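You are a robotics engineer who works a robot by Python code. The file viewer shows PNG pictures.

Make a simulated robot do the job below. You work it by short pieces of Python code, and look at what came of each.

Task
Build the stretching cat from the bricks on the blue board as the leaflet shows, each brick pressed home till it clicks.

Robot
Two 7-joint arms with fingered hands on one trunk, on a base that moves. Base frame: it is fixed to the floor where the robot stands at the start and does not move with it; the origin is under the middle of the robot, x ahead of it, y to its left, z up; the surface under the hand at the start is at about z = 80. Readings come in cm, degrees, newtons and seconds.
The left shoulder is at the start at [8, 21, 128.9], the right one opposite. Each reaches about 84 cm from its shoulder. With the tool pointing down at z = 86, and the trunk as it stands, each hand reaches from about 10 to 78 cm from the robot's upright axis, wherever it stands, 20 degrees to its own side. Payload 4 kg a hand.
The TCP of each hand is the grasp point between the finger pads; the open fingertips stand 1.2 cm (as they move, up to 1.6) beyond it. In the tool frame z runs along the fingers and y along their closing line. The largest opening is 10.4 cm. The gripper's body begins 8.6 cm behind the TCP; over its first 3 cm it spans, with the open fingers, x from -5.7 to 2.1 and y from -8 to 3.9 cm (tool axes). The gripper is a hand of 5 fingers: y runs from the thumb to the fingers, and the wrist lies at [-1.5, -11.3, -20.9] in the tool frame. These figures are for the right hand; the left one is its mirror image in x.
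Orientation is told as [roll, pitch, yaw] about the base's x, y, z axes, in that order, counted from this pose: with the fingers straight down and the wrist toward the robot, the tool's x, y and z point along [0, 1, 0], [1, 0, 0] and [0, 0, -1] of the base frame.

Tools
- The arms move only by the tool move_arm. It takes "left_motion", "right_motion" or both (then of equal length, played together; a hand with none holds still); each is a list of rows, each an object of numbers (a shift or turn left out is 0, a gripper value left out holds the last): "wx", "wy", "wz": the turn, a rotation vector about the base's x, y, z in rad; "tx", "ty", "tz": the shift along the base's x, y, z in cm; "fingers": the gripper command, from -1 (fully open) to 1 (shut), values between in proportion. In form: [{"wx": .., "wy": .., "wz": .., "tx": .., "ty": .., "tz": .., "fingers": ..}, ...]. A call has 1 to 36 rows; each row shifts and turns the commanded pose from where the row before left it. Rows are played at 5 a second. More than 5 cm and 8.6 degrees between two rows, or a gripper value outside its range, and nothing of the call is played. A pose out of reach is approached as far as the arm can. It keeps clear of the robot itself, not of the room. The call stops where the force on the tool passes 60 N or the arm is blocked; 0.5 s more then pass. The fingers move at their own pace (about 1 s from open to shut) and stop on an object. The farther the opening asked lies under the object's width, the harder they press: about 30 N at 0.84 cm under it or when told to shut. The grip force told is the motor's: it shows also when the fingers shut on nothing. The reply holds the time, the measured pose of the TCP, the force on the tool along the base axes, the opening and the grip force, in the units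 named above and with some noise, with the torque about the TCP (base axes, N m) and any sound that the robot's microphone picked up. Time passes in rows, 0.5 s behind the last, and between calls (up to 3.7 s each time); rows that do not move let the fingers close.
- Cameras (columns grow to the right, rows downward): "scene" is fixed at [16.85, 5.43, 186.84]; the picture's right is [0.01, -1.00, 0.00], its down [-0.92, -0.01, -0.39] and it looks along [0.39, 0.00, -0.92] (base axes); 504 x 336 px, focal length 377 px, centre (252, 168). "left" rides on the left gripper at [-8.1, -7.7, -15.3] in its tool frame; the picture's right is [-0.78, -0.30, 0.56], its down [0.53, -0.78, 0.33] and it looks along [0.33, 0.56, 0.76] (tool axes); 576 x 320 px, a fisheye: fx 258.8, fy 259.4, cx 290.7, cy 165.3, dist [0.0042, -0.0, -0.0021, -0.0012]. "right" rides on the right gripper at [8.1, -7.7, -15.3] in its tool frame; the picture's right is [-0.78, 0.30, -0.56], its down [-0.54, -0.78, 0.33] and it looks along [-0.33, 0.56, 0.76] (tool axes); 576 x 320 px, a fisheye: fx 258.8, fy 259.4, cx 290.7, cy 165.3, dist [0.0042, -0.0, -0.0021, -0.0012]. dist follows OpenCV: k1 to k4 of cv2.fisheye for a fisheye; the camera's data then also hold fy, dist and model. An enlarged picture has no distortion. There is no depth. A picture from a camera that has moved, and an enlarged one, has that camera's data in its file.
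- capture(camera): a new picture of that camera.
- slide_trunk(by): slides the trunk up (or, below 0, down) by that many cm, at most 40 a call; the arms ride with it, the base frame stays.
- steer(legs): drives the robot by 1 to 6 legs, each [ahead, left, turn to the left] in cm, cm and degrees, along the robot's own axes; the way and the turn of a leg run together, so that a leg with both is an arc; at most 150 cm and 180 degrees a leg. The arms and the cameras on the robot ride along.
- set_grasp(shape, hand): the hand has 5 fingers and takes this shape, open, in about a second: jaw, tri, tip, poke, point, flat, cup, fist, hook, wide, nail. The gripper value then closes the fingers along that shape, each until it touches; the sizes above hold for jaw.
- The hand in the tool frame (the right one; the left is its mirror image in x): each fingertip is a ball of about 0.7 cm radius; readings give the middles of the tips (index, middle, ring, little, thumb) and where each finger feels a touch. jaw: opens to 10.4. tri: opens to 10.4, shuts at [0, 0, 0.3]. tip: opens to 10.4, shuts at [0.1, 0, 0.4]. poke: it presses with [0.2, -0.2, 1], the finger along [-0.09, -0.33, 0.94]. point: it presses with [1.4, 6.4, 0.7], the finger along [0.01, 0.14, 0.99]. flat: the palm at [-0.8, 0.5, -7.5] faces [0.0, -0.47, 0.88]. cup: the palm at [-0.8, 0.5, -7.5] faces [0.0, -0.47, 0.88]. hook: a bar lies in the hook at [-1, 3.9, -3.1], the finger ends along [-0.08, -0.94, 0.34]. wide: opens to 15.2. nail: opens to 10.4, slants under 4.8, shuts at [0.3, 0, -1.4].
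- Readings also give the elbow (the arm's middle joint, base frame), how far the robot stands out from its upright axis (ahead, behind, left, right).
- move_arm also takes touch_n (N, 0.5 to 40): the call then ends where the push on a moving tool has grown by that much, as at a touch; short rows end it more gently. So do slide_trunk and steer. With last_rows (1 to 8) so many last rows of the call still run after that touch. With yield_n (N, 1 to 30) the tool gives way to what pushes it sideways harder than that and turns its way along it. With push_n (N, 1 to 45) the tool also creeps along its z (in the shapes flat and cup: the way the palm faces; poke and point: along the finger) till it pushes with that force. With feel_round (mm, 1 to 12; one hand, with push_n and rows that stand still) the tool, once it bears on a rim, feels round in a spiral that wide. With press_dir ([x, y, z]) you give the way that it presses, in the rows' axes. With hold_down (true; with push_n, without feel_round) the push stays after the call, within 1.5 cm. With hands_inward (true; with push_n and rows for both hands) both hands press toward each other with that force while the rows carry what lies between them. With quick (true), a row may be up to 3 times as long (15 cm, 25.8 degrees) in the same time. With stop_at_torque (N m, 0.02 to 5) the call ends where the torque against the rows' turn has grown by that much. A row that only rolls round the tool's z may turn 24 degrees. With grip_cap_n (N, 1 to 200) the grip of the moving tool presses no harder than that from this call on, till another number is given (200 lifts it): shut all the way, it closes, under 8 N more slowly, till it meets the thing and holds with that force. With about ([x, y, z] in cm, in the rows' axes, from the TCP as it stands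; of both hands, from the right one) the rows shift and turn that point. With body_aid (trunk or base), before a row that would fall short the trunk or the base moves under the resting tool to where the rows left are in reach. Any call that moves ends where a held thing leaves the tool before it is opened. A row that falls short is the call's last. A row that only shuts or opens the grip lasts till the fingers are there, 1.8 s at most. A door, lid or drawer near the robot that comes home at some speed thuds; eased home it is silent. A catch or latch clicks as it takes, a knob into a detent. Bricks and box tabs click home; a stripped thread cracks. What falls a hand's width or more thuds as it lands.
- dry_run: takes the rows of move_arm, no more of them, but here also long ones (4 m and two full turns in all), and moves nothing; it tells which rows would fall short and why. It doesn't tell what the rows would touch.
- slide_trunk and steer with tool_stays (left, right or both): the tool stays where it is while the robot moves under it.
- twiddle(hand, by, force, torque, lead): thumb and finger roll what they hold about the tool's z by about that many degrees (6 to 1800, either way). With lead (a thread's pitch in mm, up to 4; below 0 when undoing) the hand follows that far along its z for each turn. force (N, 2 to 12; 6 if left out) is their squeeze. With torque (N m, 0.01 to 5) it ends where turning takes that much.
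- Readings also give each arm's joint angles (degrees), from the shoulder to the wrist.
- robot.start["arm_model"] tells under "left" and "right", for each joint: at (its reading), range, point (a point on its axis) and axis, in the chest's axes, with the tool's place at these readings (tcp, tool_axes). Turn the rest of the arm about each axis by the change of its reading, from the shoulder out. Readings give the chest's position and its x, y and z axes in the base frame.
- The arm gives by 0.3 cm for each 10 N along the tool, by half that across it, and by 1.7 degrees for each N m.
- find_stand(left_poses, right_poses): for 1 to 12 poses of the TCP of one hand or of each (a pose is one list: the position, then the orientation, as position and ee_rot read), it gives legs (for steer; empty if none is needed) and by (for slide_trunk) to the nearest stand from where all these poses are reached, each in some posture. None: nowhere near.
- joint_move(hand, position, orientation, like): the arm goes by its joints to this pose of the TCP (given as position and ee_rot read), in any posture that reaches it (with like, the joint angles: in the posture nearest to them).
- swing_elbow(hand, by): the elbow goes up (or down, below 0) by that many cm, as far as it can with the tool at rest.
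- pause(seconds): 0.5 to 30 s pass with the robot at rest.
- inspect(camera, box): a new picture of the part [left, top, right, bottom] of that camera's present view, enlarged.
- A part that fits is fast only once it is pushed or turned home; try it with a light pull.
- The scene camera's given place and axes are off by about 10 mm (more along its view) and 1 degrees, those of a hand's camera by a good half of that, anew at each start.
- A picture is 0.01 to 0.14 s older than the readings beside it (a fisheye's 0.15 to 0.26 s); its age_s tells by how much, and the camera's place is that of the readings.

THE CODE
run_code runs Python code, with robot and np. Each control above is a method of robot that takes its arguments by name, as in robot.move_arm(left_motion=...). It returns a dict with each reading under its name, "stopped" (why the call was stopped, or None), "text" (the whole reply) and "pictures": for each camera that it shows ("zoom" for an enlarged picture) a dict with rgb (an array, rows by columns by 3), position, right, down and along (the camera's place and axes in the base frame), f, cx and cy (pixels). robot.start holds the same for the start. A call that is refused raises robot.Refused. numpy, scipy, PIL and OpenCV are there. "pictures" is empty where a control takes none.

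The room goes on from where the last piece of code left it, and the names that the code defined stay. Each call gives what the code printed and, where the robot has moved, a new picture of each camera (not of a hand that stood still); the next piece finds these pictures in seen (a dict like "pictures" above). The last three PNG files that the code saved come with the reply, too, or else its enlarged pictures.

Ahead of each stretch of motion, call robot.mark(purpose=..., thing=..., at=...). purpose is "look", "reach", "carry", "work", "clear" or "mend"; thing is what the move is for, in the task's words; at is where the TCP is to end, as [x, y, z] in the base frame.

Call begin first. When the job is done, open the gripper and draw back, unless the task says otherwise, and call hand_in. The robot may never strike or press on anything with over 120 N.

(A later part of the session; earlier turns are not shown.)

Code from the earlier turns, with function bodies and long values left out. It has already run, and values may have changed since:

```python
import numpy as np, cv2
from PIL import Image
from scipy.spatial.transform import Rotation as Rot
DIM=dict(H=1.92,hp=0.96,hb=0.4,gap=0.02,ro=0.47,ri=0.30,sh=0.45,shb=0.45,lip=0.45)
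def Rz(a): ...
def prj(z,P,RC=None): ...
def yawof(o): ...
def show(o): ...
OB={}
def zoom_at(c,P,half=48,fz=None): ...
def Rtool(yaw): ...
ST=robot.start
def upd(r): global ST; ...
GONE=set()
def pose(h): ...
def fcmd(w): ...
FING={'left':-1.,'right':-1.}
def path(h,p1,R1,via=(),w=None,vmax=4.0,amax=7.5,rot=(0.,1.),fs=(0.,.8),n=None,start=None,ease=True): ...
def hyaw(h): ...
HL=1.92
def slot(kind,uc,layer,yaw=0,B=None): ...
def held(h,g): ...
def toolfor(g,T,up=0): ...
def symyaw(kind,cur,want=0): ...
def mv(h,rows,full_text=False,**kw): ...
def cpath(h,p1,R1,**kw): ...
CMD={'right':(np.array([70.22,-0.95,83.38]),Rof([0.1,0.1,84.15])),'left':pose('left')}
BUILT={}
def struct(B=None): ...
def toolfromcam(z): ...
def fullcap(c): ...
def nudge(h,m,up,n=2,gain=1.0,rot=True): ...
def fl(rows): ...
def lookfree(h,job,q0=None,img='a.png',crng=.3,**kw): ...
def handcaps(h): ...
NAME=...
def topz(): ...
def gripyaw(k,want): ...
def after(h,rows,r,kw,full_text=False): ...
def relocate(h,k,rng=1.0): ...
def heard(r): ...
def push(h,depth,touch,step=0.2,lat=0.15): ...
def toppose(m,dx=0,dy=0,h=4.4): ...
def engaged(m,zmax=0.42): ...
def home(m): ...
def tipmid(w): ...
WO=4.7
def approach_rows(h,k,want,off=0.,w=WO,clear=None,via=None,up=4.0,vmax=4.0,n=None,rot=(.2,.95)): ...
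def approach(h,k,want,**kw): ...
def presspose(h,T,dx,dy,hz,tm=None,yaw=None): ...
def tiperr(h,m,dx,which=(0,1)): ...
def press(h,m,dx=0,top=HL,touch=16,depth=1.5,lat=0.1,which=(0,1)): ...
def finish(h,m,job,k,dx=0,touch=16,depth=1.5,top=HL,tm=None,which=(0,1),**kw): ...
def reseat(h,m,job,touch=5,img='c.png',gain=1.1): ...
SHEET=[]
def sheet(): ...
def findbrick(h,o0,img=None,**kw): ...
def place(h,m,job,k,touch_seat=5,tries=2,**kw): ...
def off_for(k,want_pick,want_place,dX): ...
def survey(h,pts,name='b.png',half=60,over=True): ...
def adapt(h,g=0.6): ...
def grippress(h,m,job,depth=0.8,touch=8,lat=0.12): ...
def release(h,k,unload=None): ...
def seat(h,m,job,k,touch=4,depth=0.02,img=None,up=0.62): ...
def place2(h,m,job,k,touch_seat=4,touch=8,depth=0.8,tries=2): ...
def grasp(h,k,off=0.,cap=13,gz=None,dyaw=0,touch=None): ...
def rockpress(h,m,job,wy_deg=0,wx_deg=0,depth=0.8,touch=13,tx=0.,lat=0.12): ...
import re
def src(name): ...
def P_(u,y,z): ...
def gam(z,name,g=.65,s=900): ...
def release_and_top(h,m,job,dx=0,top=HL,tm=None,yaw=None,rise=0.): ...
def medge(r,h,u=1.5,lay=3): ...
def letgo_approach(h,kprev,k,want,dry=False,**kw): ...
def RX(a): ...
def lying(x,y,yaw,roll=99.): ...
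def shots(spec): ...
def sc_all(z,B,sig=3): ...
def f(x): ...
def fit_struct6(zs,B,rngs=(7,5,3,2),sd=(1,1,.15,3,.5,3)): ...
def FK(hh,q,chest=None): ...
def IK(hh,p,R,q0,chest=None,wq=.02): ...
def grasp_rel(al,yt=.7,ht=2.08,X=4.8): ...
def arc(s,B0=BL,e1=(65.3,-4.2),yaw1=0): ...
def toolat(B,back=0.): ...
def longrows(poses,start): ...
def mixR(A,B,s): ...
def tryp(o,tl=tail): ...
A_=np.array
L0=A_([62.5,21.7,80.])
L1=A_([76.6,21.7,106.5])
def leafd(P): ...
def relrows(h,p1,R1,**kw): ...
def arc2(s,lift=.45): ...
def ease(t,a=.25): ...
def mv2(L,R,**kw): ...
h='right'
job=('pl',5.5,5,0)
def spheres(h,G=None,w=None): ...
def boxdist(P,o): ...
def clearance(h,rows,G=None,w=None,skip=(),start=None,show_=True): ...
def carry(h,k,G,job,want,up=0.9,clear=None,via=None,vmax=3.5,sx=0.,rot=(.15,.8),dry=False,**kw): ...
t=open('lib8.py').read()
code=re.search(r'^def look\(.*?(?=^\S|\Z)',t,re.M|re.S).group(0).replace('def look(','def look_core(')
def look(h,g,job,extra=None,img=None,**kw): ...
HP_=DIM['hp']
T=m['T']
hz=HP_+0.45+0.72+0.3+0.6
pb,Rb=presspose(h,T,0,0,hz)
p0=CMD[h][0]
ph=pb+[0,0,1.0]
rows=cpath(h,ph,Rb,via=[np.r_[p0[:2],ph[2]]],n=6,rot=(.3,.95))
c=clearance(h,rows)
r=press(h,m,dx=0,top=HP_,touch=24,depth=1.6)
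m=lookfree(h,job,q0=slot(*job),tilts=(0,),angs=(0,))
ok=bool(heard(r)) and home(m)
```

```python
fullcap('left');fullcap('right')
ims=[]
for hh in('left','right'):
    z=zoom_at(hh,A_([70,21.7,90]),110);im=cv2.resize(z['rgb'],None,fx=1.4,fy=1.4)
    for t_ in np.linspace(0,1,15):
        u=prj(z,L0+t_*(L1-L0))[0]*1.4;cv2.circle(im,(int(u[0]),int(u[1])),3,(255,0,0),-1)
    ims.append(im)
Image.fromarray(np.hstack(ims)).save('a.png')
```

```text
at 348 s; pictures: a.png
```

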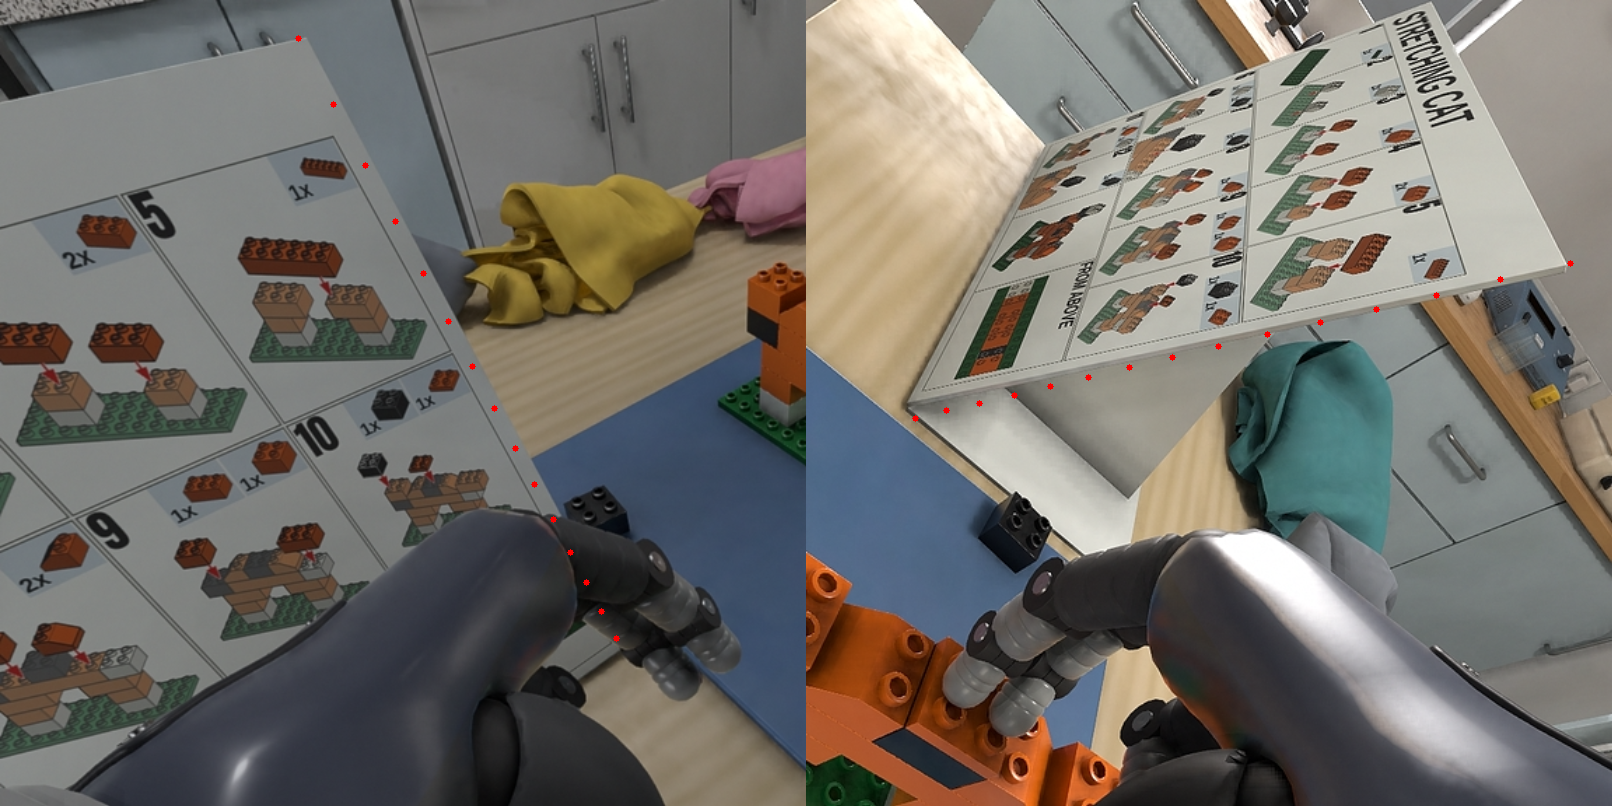

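```python
def RY(a): return Rot.from_euler('y',a,degrees=True).as_matrix()
def gpose(k,want,off,lean=0.,hc=1.38):
    o=OB[k];y=gripyaw(k,want);R=Rtool(y)@RY(lean);return o['t']+o['R'][:,0]*off+[0,0,hc]-R[:,2]*0.38,R
def leafclear(h,rows):
    s=1 if h=='right' else -1
    C=A_([[1.4,3,0],[1.4,5.5,-4],[1.4,3,-9],[1.4,-3,-12],[1.4,-6,-8],[8.1,-7.7,-15.3],[-1.5,-8,-15],[-1.5,-11.3,-20.9],[-4.8,3,-8]])*[s,1,1];r_=A_([1,1,1,1,1,3,4.2,5,1])
    p,R=pose(h);out=[]
    for x in rows:
        p=p+[x.get(a,0) for a in('tx','ty','tz')];R=Rot.from_rotvec([x.get(a,0) for a in('wx','wy','wz')]).as_matrix()@R;out.append((leafd(p+C@R.T)-r_).min())
    return min(out)
k='K1';job=('22',0.5,5,0);off=off_for(k,-7.5,90,-0.5);print(off,show(OB[k]))
g,Rg_=gpose(k,-7.5,off,10);p1=g+[0,0,4.0];p0=CMD[h][0];pm=pose(h)[0]
lift=[{'tz':.6,'ty':.08},{'tz':1.2,'ty':.08},{'tz':1.6}];ps=p0+[0,.16,3.4]
rows=lift+path(h,p1,Rg_,start=(ps,CMD[h][1]),via=[np.r_[ps[:2],97.5],A_([69.5,11,95.5]),p1+[0,-1,3.5]],rot=(0,.75),vmax=3.5)+[{}]
c=clearance(h,rows,start=(CMD[h][0],CMD[h][1]));print(len(rows),'leaf',leafclear(h,rows))
d=robot.dry_run(right_motion=fl(rows)+[{'tz':-4}]);print(d['text'])
```

```text
-0.5 22 t=[70.457 17.439 80.763] rpy=[  0.     0.   -97.47]
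clear: -1.2PL -0.5PL 0.8PL 2.0PL 2.2PL 2.7PL 3.2PL 3.6PL 3.6PL 3.3PL 3.1PL 3.1PL 3.4PL 4.3PL 5.6PL 7.0PL 8.5PL 9.0O3 9.0K1 7.7K1 6.4K1 5.3K1 4.3K1 3.6K1 3.0K1 2.7K1 2.6K1 2.6K1
28 leaf 3.505858587591522
every row is in reach
right fingertips at the last pose, as now bent (base frame): [[73.6, 18.4, 82.4], [73.4, 16.6, 82.1], [69.4, 14.6, 87.5], [69.1, 13.4, 88.0], [67.3, 18.3, 82.3]]
at 348 s; pictures: scene
```

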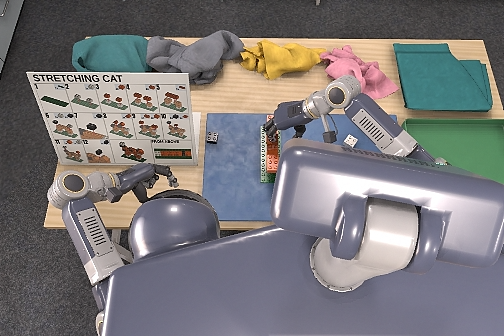

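```python
robot.mark(purpose='reach',thing=NAME['K'],at=g.tolist())
SHEET.clear();r=mv(h,fl(rows));ok=relocate(h,k);print(ok,show(OB[k]))
```

```text
right t 354.2 p [70.58, 17.8, 86.58] err [ 0.07 -0.07  0.06] [-0.2  0.1  0.2] rot [9.8, 0.1, -7.3] F [0.3, -0.1, -0.1] T [0.05, -0.01, 0.04] w 4.59 g 0.1
     tips [0.87, 3.04, 0.38] [-0.79, 3.05, 0.43] [0.0, -3.17, 0.32]
found 22 t=[70.382 17.465 80.763] rpy=[  0.     0.   -97.62] 0.54 {'inl': 0.65, 'n': 164, 'mad': 0.43}
moved by [-0.07  0.03  0.  ] -0.1
True 22 t=[70.434 17.447 80.763] rpy=[  0.     0.   -97.62]
at 354 s; pictures: scene, right, a.png
```

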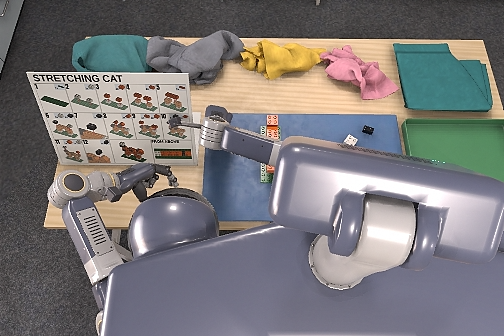

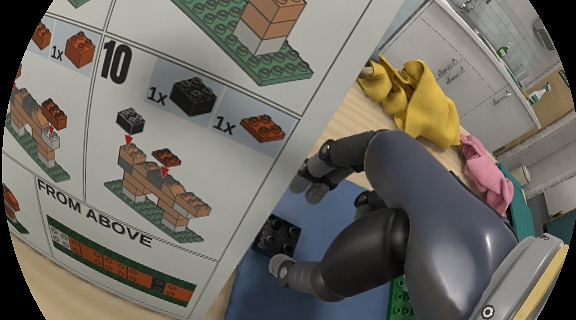

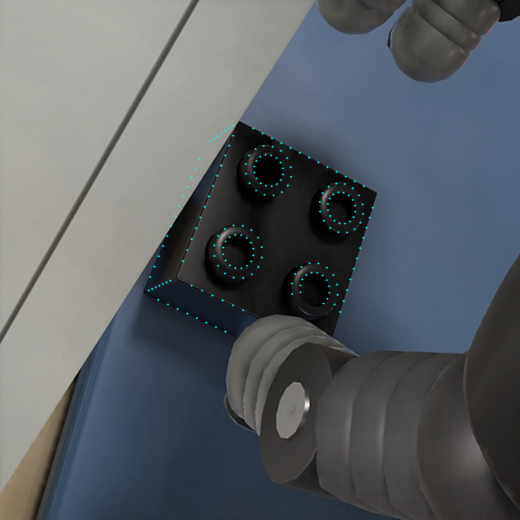

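```python
def grasp2(h,k,off,lean=0.,cap=16,hc=1.38,touch=5):
    o=OB[k];g,R=gpose(k,hyaw(h),off,lean,hc)
    robot.mark(purpose='reach',thing=NAME[k[0]],at=g.tolist())
    r=mv(h,cpath(h,g,R,via=[g+[0,0,2.5]],n=5,rot=(0,.5))+[{}],touch_n=touch)
    if r['stopped']:return None
    r=mv(h,[{'fingers':1.0}],grip_cap_n=cap);GONE.add(k);p,R=pose(h)
    t=(o['t']-p)@R;t[1]=-.25
    return dict(kind=o['kind'],t=t,R=R.T@o['R'])
adapt(h,.6);G=grasp2(h,k,off,lean=10,cap=14)
if G:
    p0=CMD[h][0];T=slot(*job)
    m=carry(h,k,G,job,90,up=0.95,via=[p0+[0,-.3,6],A_([71.5,9,96]),np.r_[T['t'][:2]+[-.5,.2],96]],rot=(.25,.9),dry=True)
```

```text
right t 356.4 p [70.42, 17.99, 82.31] err [-0.07  0.11 -0.21] [ 0.2 -0.2 -0.2] rot [10.2, -0.2, -7.8] F [0.6, -0.3, -0.8] T [-0.01, -0.03, 0.01] w 4.59 g 0.1
     tips [0.87, 3.04, 0.38] [-0.79, 3.05, 0.43] [0.0, -3.17, 0.32]
  right t 357.9 p [70.41, 17.96, 82.3] err [-0.08  0.08 -0.22] [ 0.2 -0.2 -0.2] rot [10.2, -0.2, -7.8] F [-0.1, -0.8, 0.4] T [0.0, 0.0, -0.01] w 2.41 g 14.0
     tips [0.87, 1.71, 0.42] [-0.78, 1.72, 0.46] [0.05, -2.45, 0.31]
    | right_mean force: [0.11, 0.17, -0.16]
    | right_touch: [[0.94, 1.34, 0.45], [-0.91, 1.42, 0.42], -, -, [0.01, -1.89, 0.31]]
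clear: 11.3B 11.3B 11.5B 11.5K3 11.4O3 11.2O3 10.8O3 10.4O3 10.0O3 9.7O3 9.4O3 9.2O3 8.6O3 7.5O3 6.5O3 5.5O3 4.7O3 3.8O3 3.2O3 2.8O3 2.6O3 2.2O3 1.8O3 1.2O3 0.7O3 0.4O3 0.3O3
27 [72.751 -0.787 93.491] every row is in reach
at 358 s; pictures: scene, right
```

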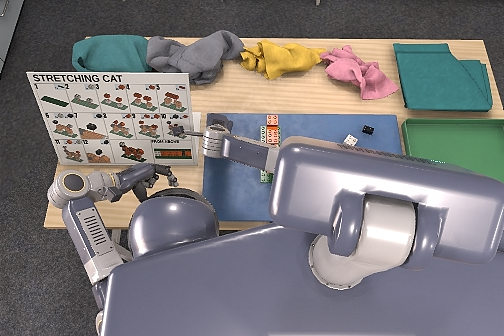

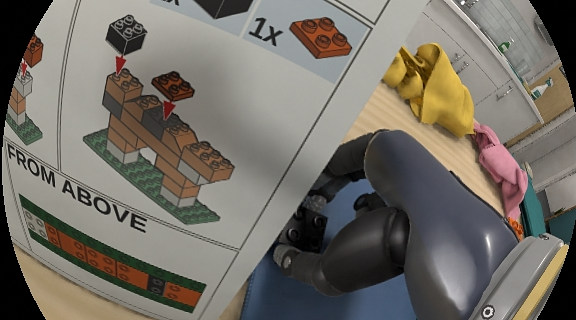

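```python
_cl=clearance
via=[p0+[0,-1.0,5.5],A_([71.3,8,95.5]),np.r_[T['t'][:2]+[-.5,.2],96]]
cur=yawof(held(h,G))+90-hyaw(h);Tt=dict(T,R=T['R']@Rz(symyaw('22',cur-yawof(T))));p1,R1=toolfor(G,Tt,1.05)
rows=cpath(h,p1,R1,via=via,rot=(.25,.92),vmax=3.5);lc=leafclear(h,rows);print(lc)
if lc>1.5:m=carry(h,k,G,job,90,up=1.05,via=via,rot=(.25,.92))
```

```text
3.392784230311875
clear: 11.3B 11.3B 11.4B 11.3K3 11.1O3 10.6O3 10.0O3 9.5O3 9.0O3 8.7O3 8.4O3 8.2O3 7.4O3 6.3O3 5.3O3 4.4O3 3.6O3 3.0O3 2.6O3 2.5O3 2.3O3 1.9O3 1.3O3 0.8O3 0.5O3 0.4O3
26 [72.751 -0.787 93.591] every row is in reach
  right t 363.8 p [72.97, -0.72, 93.39] err [ 0.22  0.07 -0.2 ] [-0.1  0.2 -0.3] rot [10.4, -0.1, 88.9] F [1.1, 0.3, 0.5] T [0.02, 0.02, 0.02] w 2.37 g 14.3
     tips [0.87, 1.71, 0.42] [-0.89, 1.79, 0.37] [0.05, -2.45, 0.31]
    | right_mean force: [-0.13, -0.08, -0.06]
    | right_touch: [[0.89, 1.25, 0.37], [-0.96, 1.27, 0.38], -, -, [0.09, -1.9, 0.36]]
register r106 [-0.034  0.033  0.089  0.016  0.029  0.01 ] mad 0.37 n 1358 inl 0.84
plate [65.322 -0.818] -0.63 | HELD rel [-0.016 -0.129  0.769] [-0.08  -0.668  1.911] {'inl': 0.94, 'n': 180, 'mad': 0.22} in tool [-0.644 -0.382  1.431]
at 364 s; pictures: scene, right, a.png
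```

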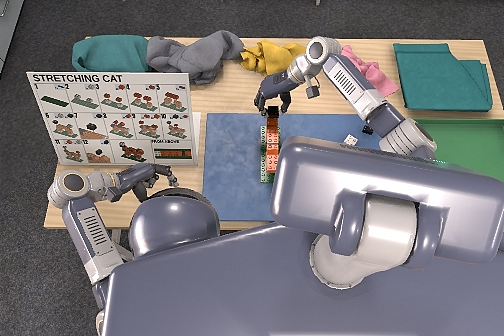

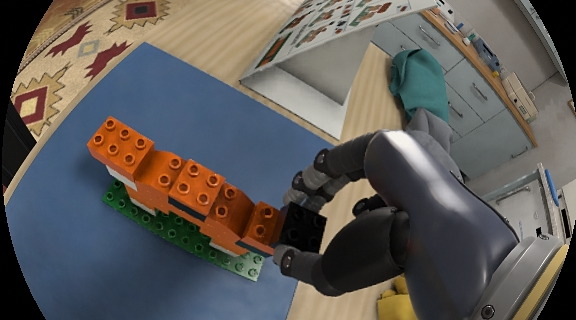

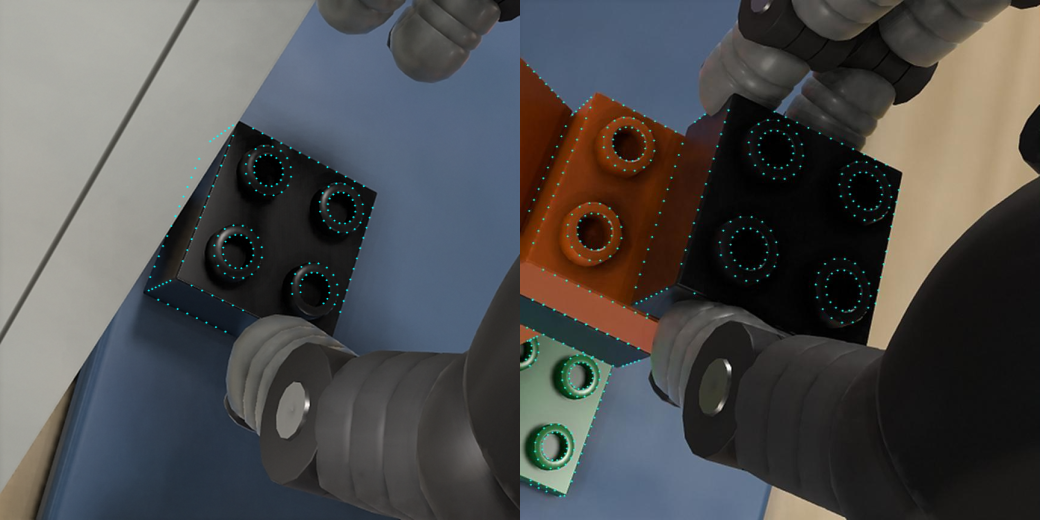

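```python
SHEET.clear();m=seat(h,m,job,k,touch=2.2,up=0.64,depth=0.05);print(engaged(m),m['click'])
```

```text
right t 365.8 p [72.83, -0.59, 93.04] err [0.03 0.06 0.  ] [ 0.1  0.  -0.2] rot [10.9, -0.4, 87.1] F [0.1, 0.0, 0.1] T [0.02, 0.0, -0.02] w 2.37 g 13.9
     tips [0.87, 1.71, 0.42] [-0.89, 1.79, 0.37] [0.05, -2.45, 0.31]
    | right_touch: [[0.88, 1.28, 0.39], [-0.89, 1.28, 0.34], -, -, [0.12, -1.84, 0.33]]
    | stopped in row 7 (right hand): the force on the tool changed by as much as was asked; the commanded pose now lies on the row's line, as far along as the tool got
register r107 [-0.078  0.029  0.201 -0.082  0.073 -0.01 ] mad 0.36 n 1337 inl 0.85
plate [65.18  -0.806] -0.59 | HELD rel [-0.008 -0.024  0.369] [ 0.228 -0.66   0.002] {'inl': 0.86, 'n': 166, 'mad': 0.24} in tool [-0.659 -0.389  1.413]
True []
at 366 s; pictures: scene, right, a.png
```

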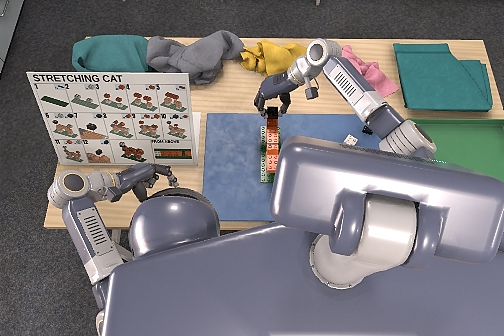

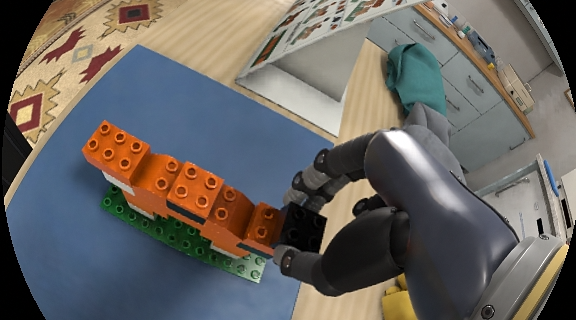

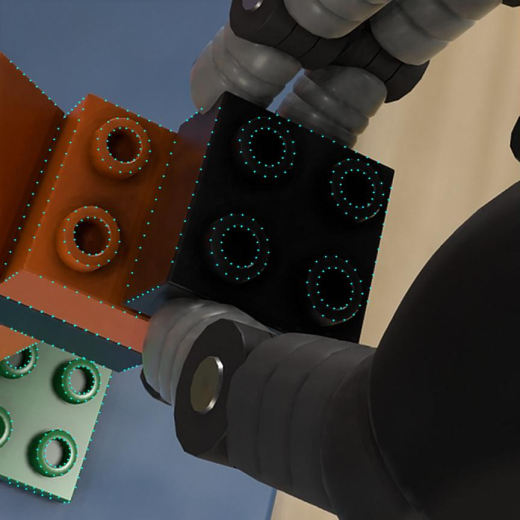

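```python
rows=[dict(tz=-.12),dict(tz=-.13,tx=-.02,ty=-.01)]+[dict(tz=-.135,tx=-.04,ty=-.018)]*5+[{},{},{}]
r=mv(h,fl(rows),touch_n=14);medge(r,h)
m=look(h,m['g'],job,crng=.3,tilts=(-3,0,3),angs=(0,));print(home(m))
fullcap('left');gam(zoom_at('left',P_(1.6,1.6,9.0),16),'b.png')
```

```text
right t 368.0 p [72.77, -0.61, 92.65] err [0.19 0.14 0.54] [ 0.5 -0.1 -0.3] rot [10.8, -0.8, 87.0] F [3.1, 0.8, 9.3] T [-0.08, 0.01, 0.0] w 2.38 g 13.9
     tips [0.87, 1.71, 0.42] [-0.85, 1.85, 0.38] [-0.01, -2.41, 0.31]
    | right_mean force: [3.57, 0.7, 8.41]
    | right_touch: [[0.89, 1.24, 0.43], [-0.94, 1.42, 0.43], -, -, [-0.02, -1.76, 0.29]]
    | heard: click
   on the work: F [-3.6 -0.7 -8.4] M about edge [  9.6 -10.6   0.1]
register r108 [-0.082  0.021  0.115 -0.046  0.15   0.008] mad 0.36 n 1305 inl 0.84
plate [65.093 -0.867] -0.58 | HELD rel [-0.016 -0.018  0.029] [-0.169 -0.1    0.211] {'inl': 0.93, 'n': 179, 'mad': 0.19} in tool [-0.675 -0.373  1.352]
True
at 368 s; pictures: scene, right, a.png, b.png
```

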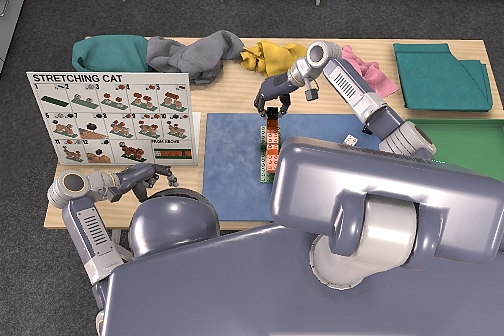

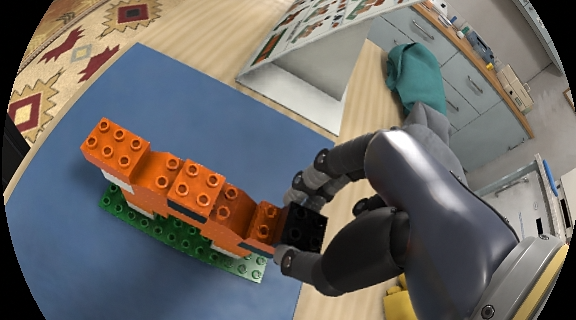

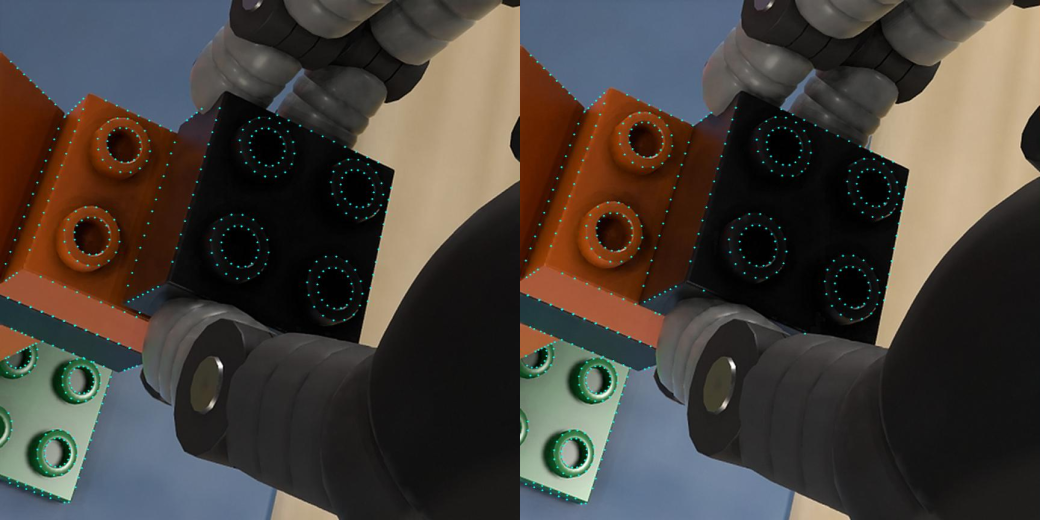

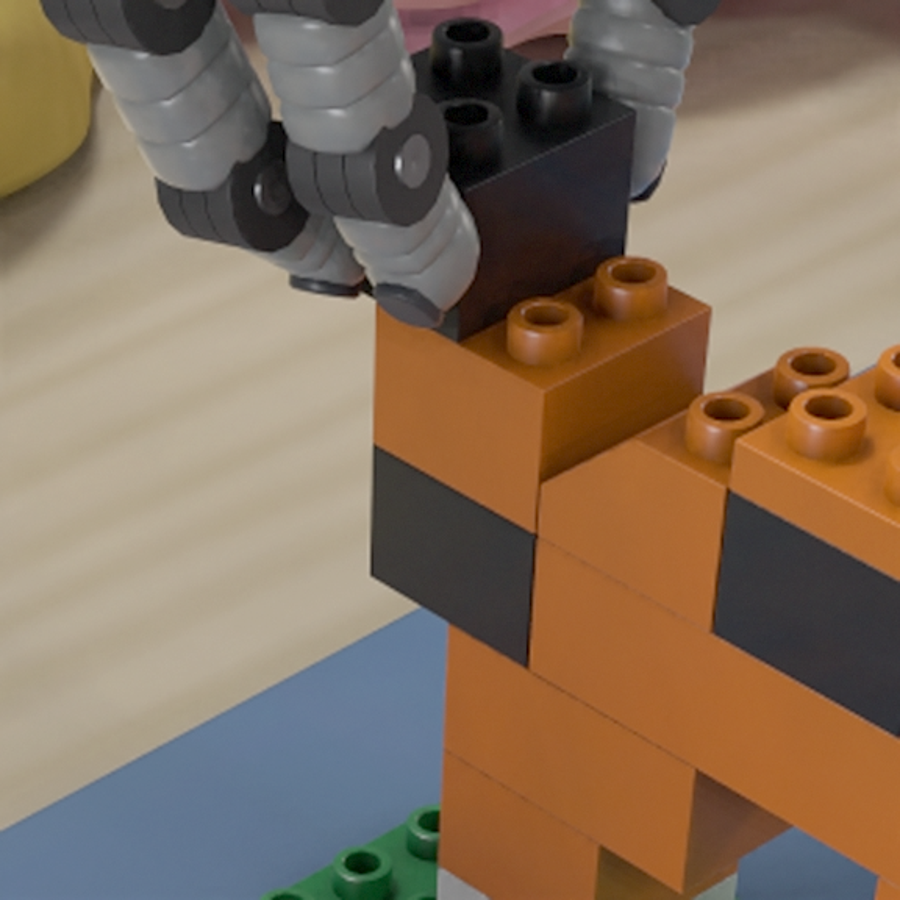

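```python
BUILT['K1']=job
def leave_to(h,kprev,k,want,off,lean=0.,hc=1.38,up=4.0,rot=(0,.9),vmax=3.5,via=None,dry=False,w=WO,keep=.2):
    pm,Rm=pose(h);p0,R0_=CMD[h];e=(pm-p0)*(1-keep);first=[dict(tx=e[0],ty=e[1],tz=e[2]),{'fingers':fcmd(w)}];p0=p0+e
    top=slot(*BUILT[kprev])['t'][2]+HL+0.45+1.3+0.9;dz=max(top-p0[2],1.5)
    lift=[{'tz':dz*.25},{'tz':dz*.375},{'tz':dz*.375}];ps=p0+[0,0,dz]
    g,Rg_=gpose(k,want,off,lean,hc);p1=g+[0,0,up];d=p1-ps;d[2]=0;u=d/np.linalg.norm(d)
    via=via or [ps+[0,0,1.6],ps+u*9+[0,0,1.2],p1-u*1.5+[0,0,3.0]]
    rows=lift+path(h,p1,Rg_,start=(ps,R0_),via=via,rot=rot,vmax=vmax)+[{}]
    c=clearance(h,rows,w=w,start=(p0,R0_));d=robot.dry_run(**{h+'_motion':fl(first+rows)});print(len(rows),d['text'].split('\n')[0])
    if dry or not d['text'].startswith('every') or c[3:].min()<.6:return None
    robot.mark(purpose='clear',thing=NAME[kprev[0]],at=ps.tolist());r=mv(h,fl(first))
    if any(x is not None for x in (r.get(h+'_touch') or [])):print('STILL TOUCHING');return None
    robot.mark(purpose='reach',thing=NAME[k[0]],at=g.tolist());mv(h,fl(rows));return relocate(h,k)
k='W3';job=('22',0.5,6,0);off=off_for(k,53,90,0.12)
SHEET.clear();ok=leave_to(h,'K1',k,53,off,lean=10,hc=1.35);print(ok,show(OB[k]))
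```

```text
clear: 0.3K1 0.3K1 0.9K1 1.6K1 2.0K1 2.1K1 2.1K1 3.5K1 5.5K1 7.7K1 7.4W3 5.6W3 4.0W3 2.9W3 2.5W3 2.5W3
16 every row is in reach
  right t 369.7 p [72.62, -0.55, 92.5] err [-0.04  0.09 -0.01] [ 0.1  0.  -0.2] rot [10.9, -0.4, 87.1] F [0.2, 0.2, -0.2] T [0.02, -0.04, -0.01] w 4.63 g 0.1
     tips [0.94, 3.12, 0.41] [-0.8, 3.14, 0.53] [0.03, -3.07, 0.26]
  right t 373.4 p [69.33, -25.92, 86.37] err [ 0.03 -0.03 -0.12] [-0.2  0.1 -0.1] rot [10.0, 0.2, 52.7] F [-0.7, 0.6, 0.0] T [0.03, 0.01, 0.0] w 4.63 g 0.0
     tips [0.94, 3.12, 0.41] [-0.8, 3.14, 0.53] [0.03, -3.07, 0.26]
found 22 t=[ 69.334 -25.848  80.763] rpy=[  0.     0.   -37.15] 0.62 {'inl': 0.63, 'n': 191, 'mad': 0.64}
moved by [ 0.18 -0.07  0.  ] 0.0
True 22 t=[ 69.206 -25.802  80.763] rpy=[  0.     0.   -37.15]
at 373 s; pictures: scene, right, a.png
```

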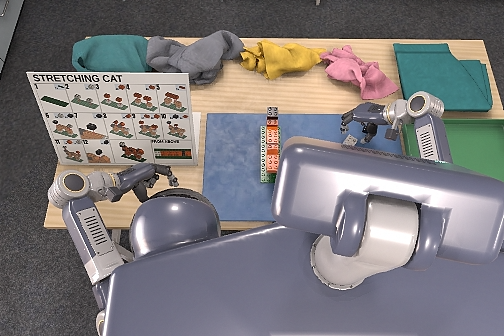

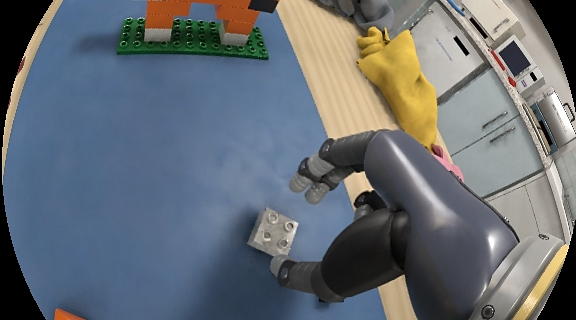

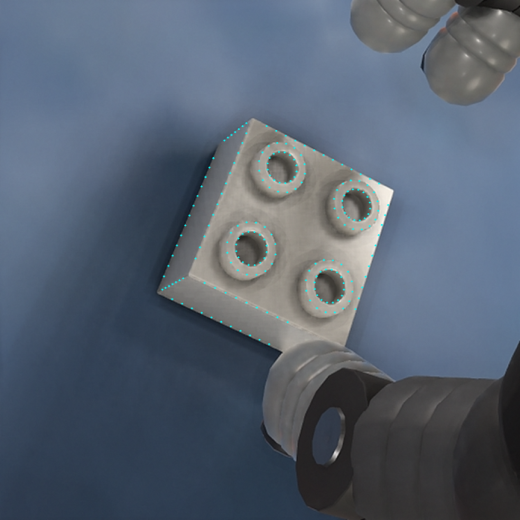

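```python
adapt(h,.6);G=grasp2(h,k,off,lean=10,cap=18,hc=1.45)
if G: m=carry(h,k,G,job,90,up=1.05,rot=(.15,.8))
```

```text
right t 375.4 p [69.3, -25.95, 82.61] err [-0.05 -0.04  0.02] [-0.1  0.2 -0.2] rot [10.1, 0.2, 52.7] F [-0.3, -0.3, -0.8] T [-0.02, -0.02, 0.0] w 4.63 g 0.1
     tips [0.94, 3.12, 0.41] [-0.8, 3.14, 0.53] [0.03, -3.07, 0.26]
  right t 376.9 p [69.3, -25.95, 82.63] err [-0.05 -0.04  0.04] [-0.1 -0.  -0.4] rot [9.9, 0.1, 52.5] F [-0.1, 0.8, -0.6] T [0.03, -0.01, -0.02] w 2.55 g 18.2
     tips [0.96, 1.86, 0.45] [-0.78, 1.93, 0.4] [-0.01, -2.19, 0.35]
    | right_mean force: [0.1, 0.15, 0.01]
    | right_touch: [[1.0, 1.39, 0.42], [-0.76, 1.34, 0.43], -, -, [-0.03, -1.72, 0.28]]
clear: 3.9E 4.2E 4.2E 5.1E 7.3E 10.1E 12.8E 11.8K1 9.3K1 6.6K1 4.3K1 2.9K1 2.2K1 1.1K1 0.7K1
15 [73.261 -0.698 95.839] every row is in reach
  right t 381.4 p [73.24, -0.87, 95.64] err [-0.02 -0.17 -0.2 ] [ 0.1 -0.  -0.3] rot [9.9, 0.0, 88.8] F [-0.4, -0.5, -0.6] T [0.0, 0.04, 0.03] w 2.52 g 18.1
     tips [0.96, 1.86, 0.45] [-0.78, 1.93, 0.4] [-0.01, -2.19, 0.35]
    | right_mean force: [-0.05, -0.06, -0.3]
    | right_touch: [[0.9, 1.45, 0.36], [-0.79, 1.47, 0.38], -, -, [0.01, -1.68, 0.37]]
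register r109 [-0.051 -0.044 -0.119 -0.026  0.189 -0.029] mad 0.32 n 1503 inl 0.84
plate [65.183 -1.131] -0.56 | HELD rel [-0.04   0.037  1.15 ] [-0.359 -1.023 -0.909] {'inl': 0.83, 'n': 179, 'mad': 0.26} in tool [-0.194 -0.271  1.627]
at 381 s; pictures: scene, right, a.png
```

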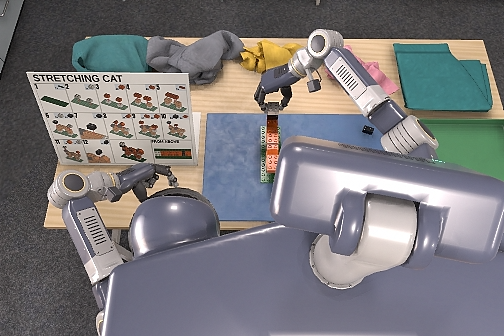

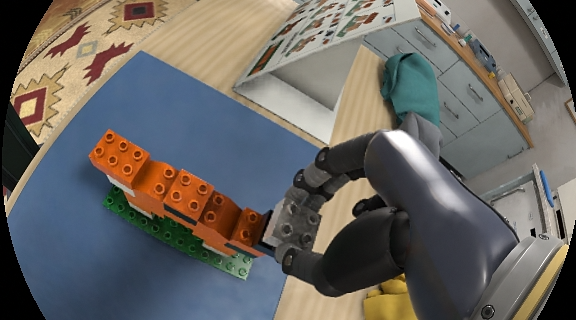

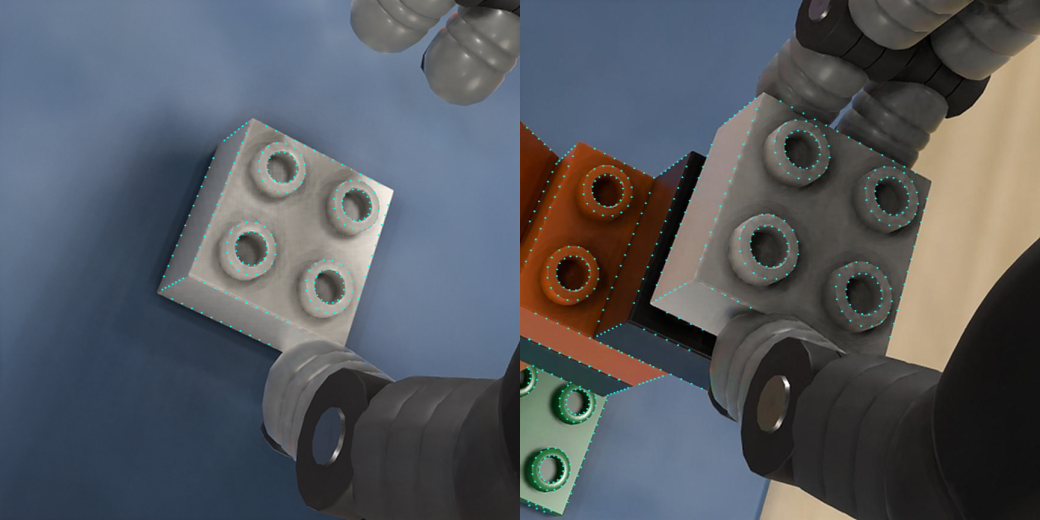

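```python
SHEET.clear();m=seat(h,m,job,k,touch=1.8,up=0.66,depth=0.3);print(engaged(m),m['click'])
gc=(np.array([x for x in ST['right_touch'] if x is not None])[[0,1,2]]*[[.25],[.25],[.5]]).sum(0);print('grip centre on brick',(gc-m['g']['t'])@m['g']['R'],m['q']['R'][:,0])
```

```text
right t 383.3 p [73.18, -0.63, 95.07] err [-0.14  0.11  0.  ] [-0.1  0.2  0. ] rot [11.1, -0.2, 90.0] F [0.4, 0.5, -0.5] T [-0.03, 0.01, -0.01] w 2.52 g 18.1
     tips [0.96, 1.86, 0.45] [-0.78, 1.93, 0.4] [-0.01, -2.19, 0.35]
    | right_touch: [[0.85, 1.39, 0.37], [-0.83, 1.38, 0.39], -, -, [0.09, -1.69, 0.35]]
    | stopped in row 6 (right hand): the force on the tool changed by as much as was asked; the commanded pose now lies on the row's line, as far along as the tool got
register r110 [-0.106  0.016  0.057 -0.015  0.213 -0.015] mad 0.34 n 1488 inl 0.85
plate [65.277 -0.993] -0.68 | HELD rel [-0.073  0.077  0.444] [-0.141 -0.016  0.522] {'inl': 0.74, 'n': 168, 'mad': 0.23} in tool [-0.207 -0.261  1.639]
False []
grip centre on brick [-0.012  0.1    1.3  ] [ 1.    -0.001 -0.003]
at 383 s; pictures: scene, right, a.png
```

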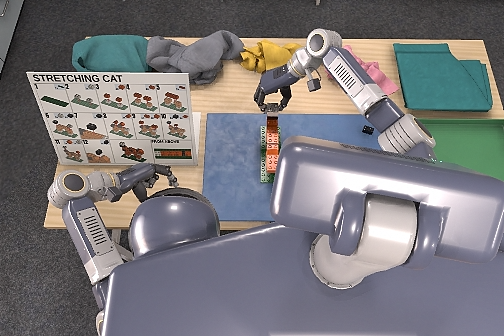

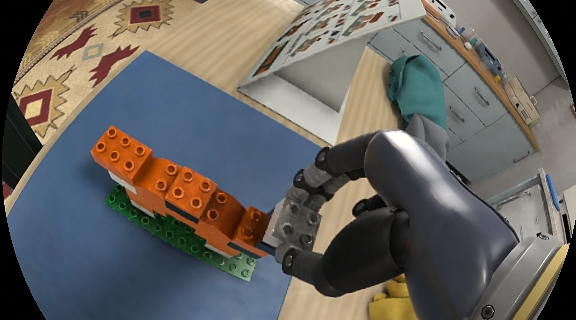

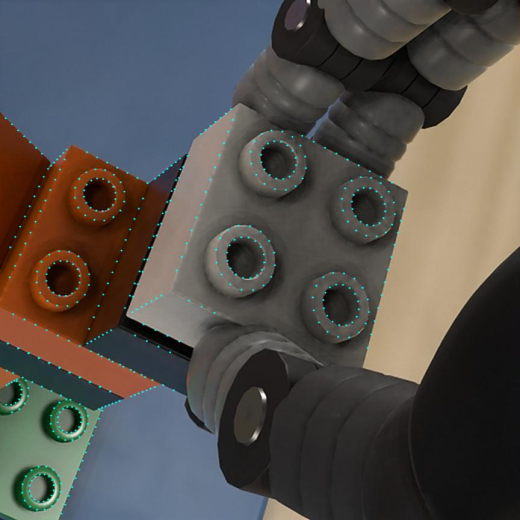

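```python
rows=nudge(h,m,0.48,n=2,gain=1.05)+[{}]+[{'tz':-0.1}]*2+[{}]
r=mv(h,fl(rows),touch_n=2.0);m=look(h,m['g'],job,crng=.3,tilts=(0,),angs=(-3,0,3));print(engaged(m))
```

```text
right t 385.1 p [73.29, -0.65, 94.94] err [-0.11  0.18  0.  ] [-0.1  0.2  0. ] rot [11.1, -0.3, 89.5] F [-0.4, -0.6, -0.4] T [0.03, 0.0, 0.01] w 2.52 g 17.6
     tips [0.96, 1.86, 0.45] [-0.78, 1.93, 0.4] [-0.01, -2.19, 0.35]
    | right_touch: [[0.89, 1.45, 0.44], [-0.85, 1.4, 0.33], -, -, [0.03, -1.74, 0.29]]
    | stopped in row 6 (right hand): the force on the tool changed by as much as was asked; the commanded pose now lies on the row's line, as far along as the tool got
register r111 [-0.068 -0.037  0.068 -0.131  0.107 -0.048] mad 0.35 n 1481 inl 0.83
plate [65.167 -0.834] -0.52 | HELD rel [ 0.013 -0.002  0.337] [-0.115 -0.384  0.104] {'inl': 0.84, 'n': 172, 'mad': 0.23} in tool [-0.214 -0.26   1.635]
True
at 385 s; pictures: scene, a.png
```

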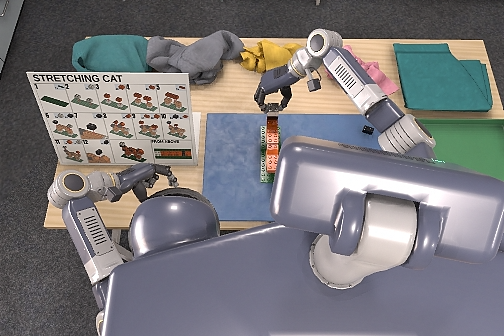

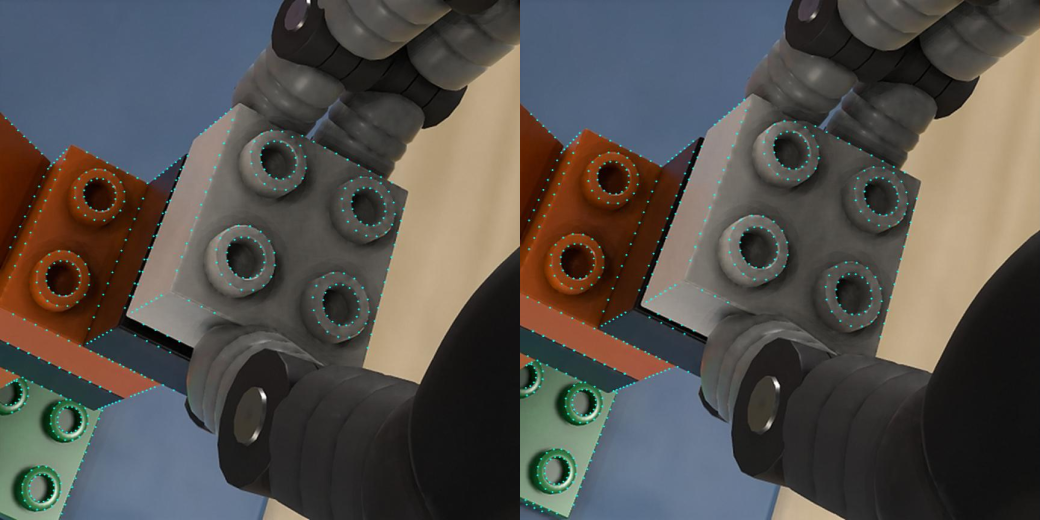

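```python
robot.mark(purpose='work',thing=NAME['W'],at=toolfor(m['g'],m['T'])[0].tolist())
rows=[dict(tz=-.135,tx=-.036,ty=-.016)]*4+[{},{},{}]
r=mv(h,fl(rows),touch_n=14);F,M=medge(r,h);print('slant',F[0]/F[2])
m=look(h,m['g'],job,crng=.3,tilts=(-3,0,3),angs=(0,))
fullcap('left');gam(zoom_at('left',P_(1.6,1.6,10.0),18),'b.png')
```

```text
right t 386.7 p [73.24, -0.73, 94.95] err [-0.02  0.17  0.55] [-0. -0.  0.] rot [10.9, -0.4, 89.5] F [2.7, -1.5, 7.5] T [-0.01, -0.06, 0.02] w 2.53 g 18.0
     tips [0.96, 1.9, 0.4] [-0.89, 1.87, 0.37] [-0.01, -2.19, 0.35]
    | right_mean force: [2.9, -0.52, 7.48]
    | right_touch: [[1.0, 1.38, 0.42], [-0.93, 1.46, 0.45], -, -, [0.02, -1.68, 0.27]]
   on the work: F [-2.9  0.5 -7.5] M about edge [-4.3 -4.1 -0.7]
slant 0.38770053475935823
register r112 [-0.115  0.001  0.143 -0.093  0.156 -0.029] mad 0.35 n 1482 inl 0.84
plate [65.16  -0.856] -0.61 | HELD rel [ 0.006 -0.001  0.255] [ 0.095 -2.624 -0.036] {'inl': 0.8, 'n': 176, 'mad': 0.26} in tool [-0.225 -0.288  1.545]
at 387 s; pictures: scene, a.png, b.png
```

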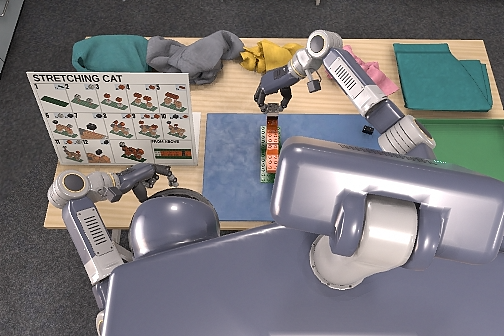

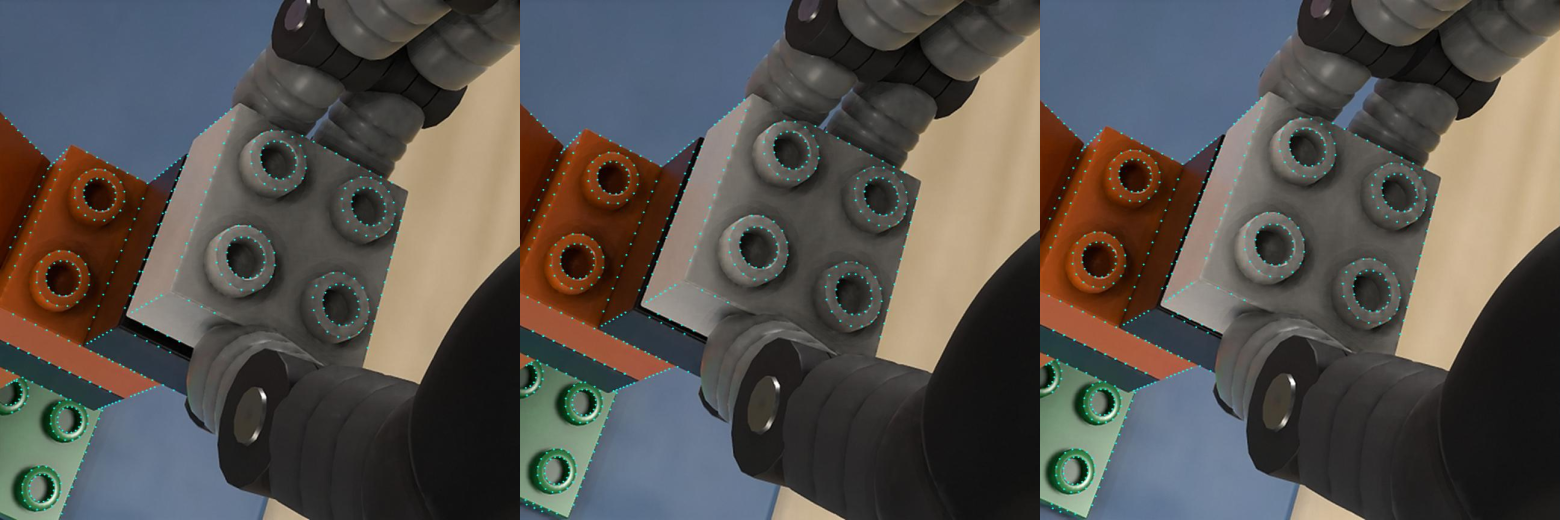

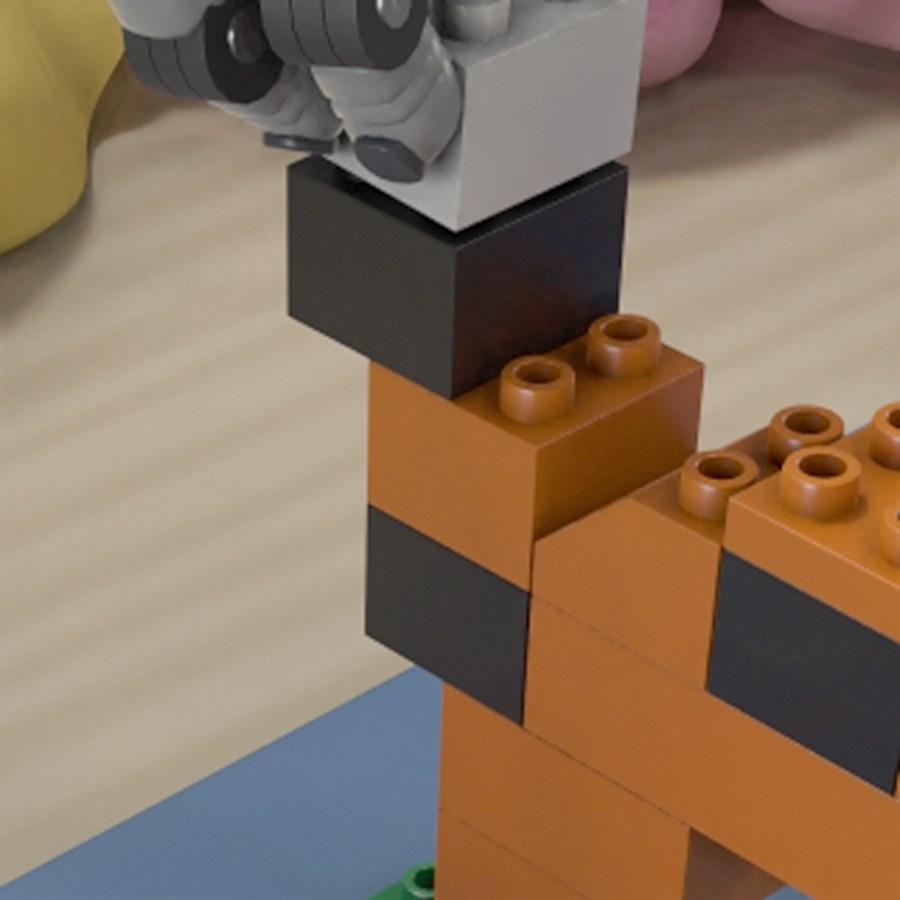

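```python
rows=[dict(tz=-.15,tx=-.011,ty=-.022)]*7+[{},{}]
r=mv(h,fl(rows),touch_n=17);F,M=medge(r,h);print('slant',F[0]/F[2])
m=look(h,m['g'],job,crng=.3,tilts=(-3,0,3),angs=(0,));print(home(m))
fullcap('left');gam(zoom_at('left',P_(1.6,1.6,10.0),18),'b.png')
```

```text
right t 388.7 p [73.33, -0.77, 94.52] err [0.15 0.28 1.17] [ 0.4 -0.1 -0.1] rot [10.8, -0.8, 89.4] F [2.4, 1.6, 19.0] T [-0.03, 0.0, 0.04] w 2.65 g 17.9
     tips [0.78, 1.81, 0.32] [-0.93, 1.82, 0.32] [-0.03, -2.22, 0.27]
    | right_mean force: [2.91, 1.34, 19.59]
    | right_touch: [[0.84, 1.44, 0.37], [-0.87, 1.38, 0.31], -, -, [-0.07, -1.72, 0.26]]
    | heard: click
   on the work: F [ -2.9  -1.3 -19.6] M about edge [ 9.8 13.3 -5.9]
slant 0.14854517611026036
register r113 [-0.099 -0.012  0.123 -0.103  0.135 -0.051] mad 0.35 n 1468 inl 0.84
plate [65.259 -0.967] -0.65 | HELD rel [ 0.023  0.018 -0.064] [0.035 0.341 0.002] {'inl': 0.78, 'n': 167, 'mad': 0.2} in tool [-0.236 -0.272  1.442]
True
at 389 s; pictures: scene, right, a.png, b.png
```

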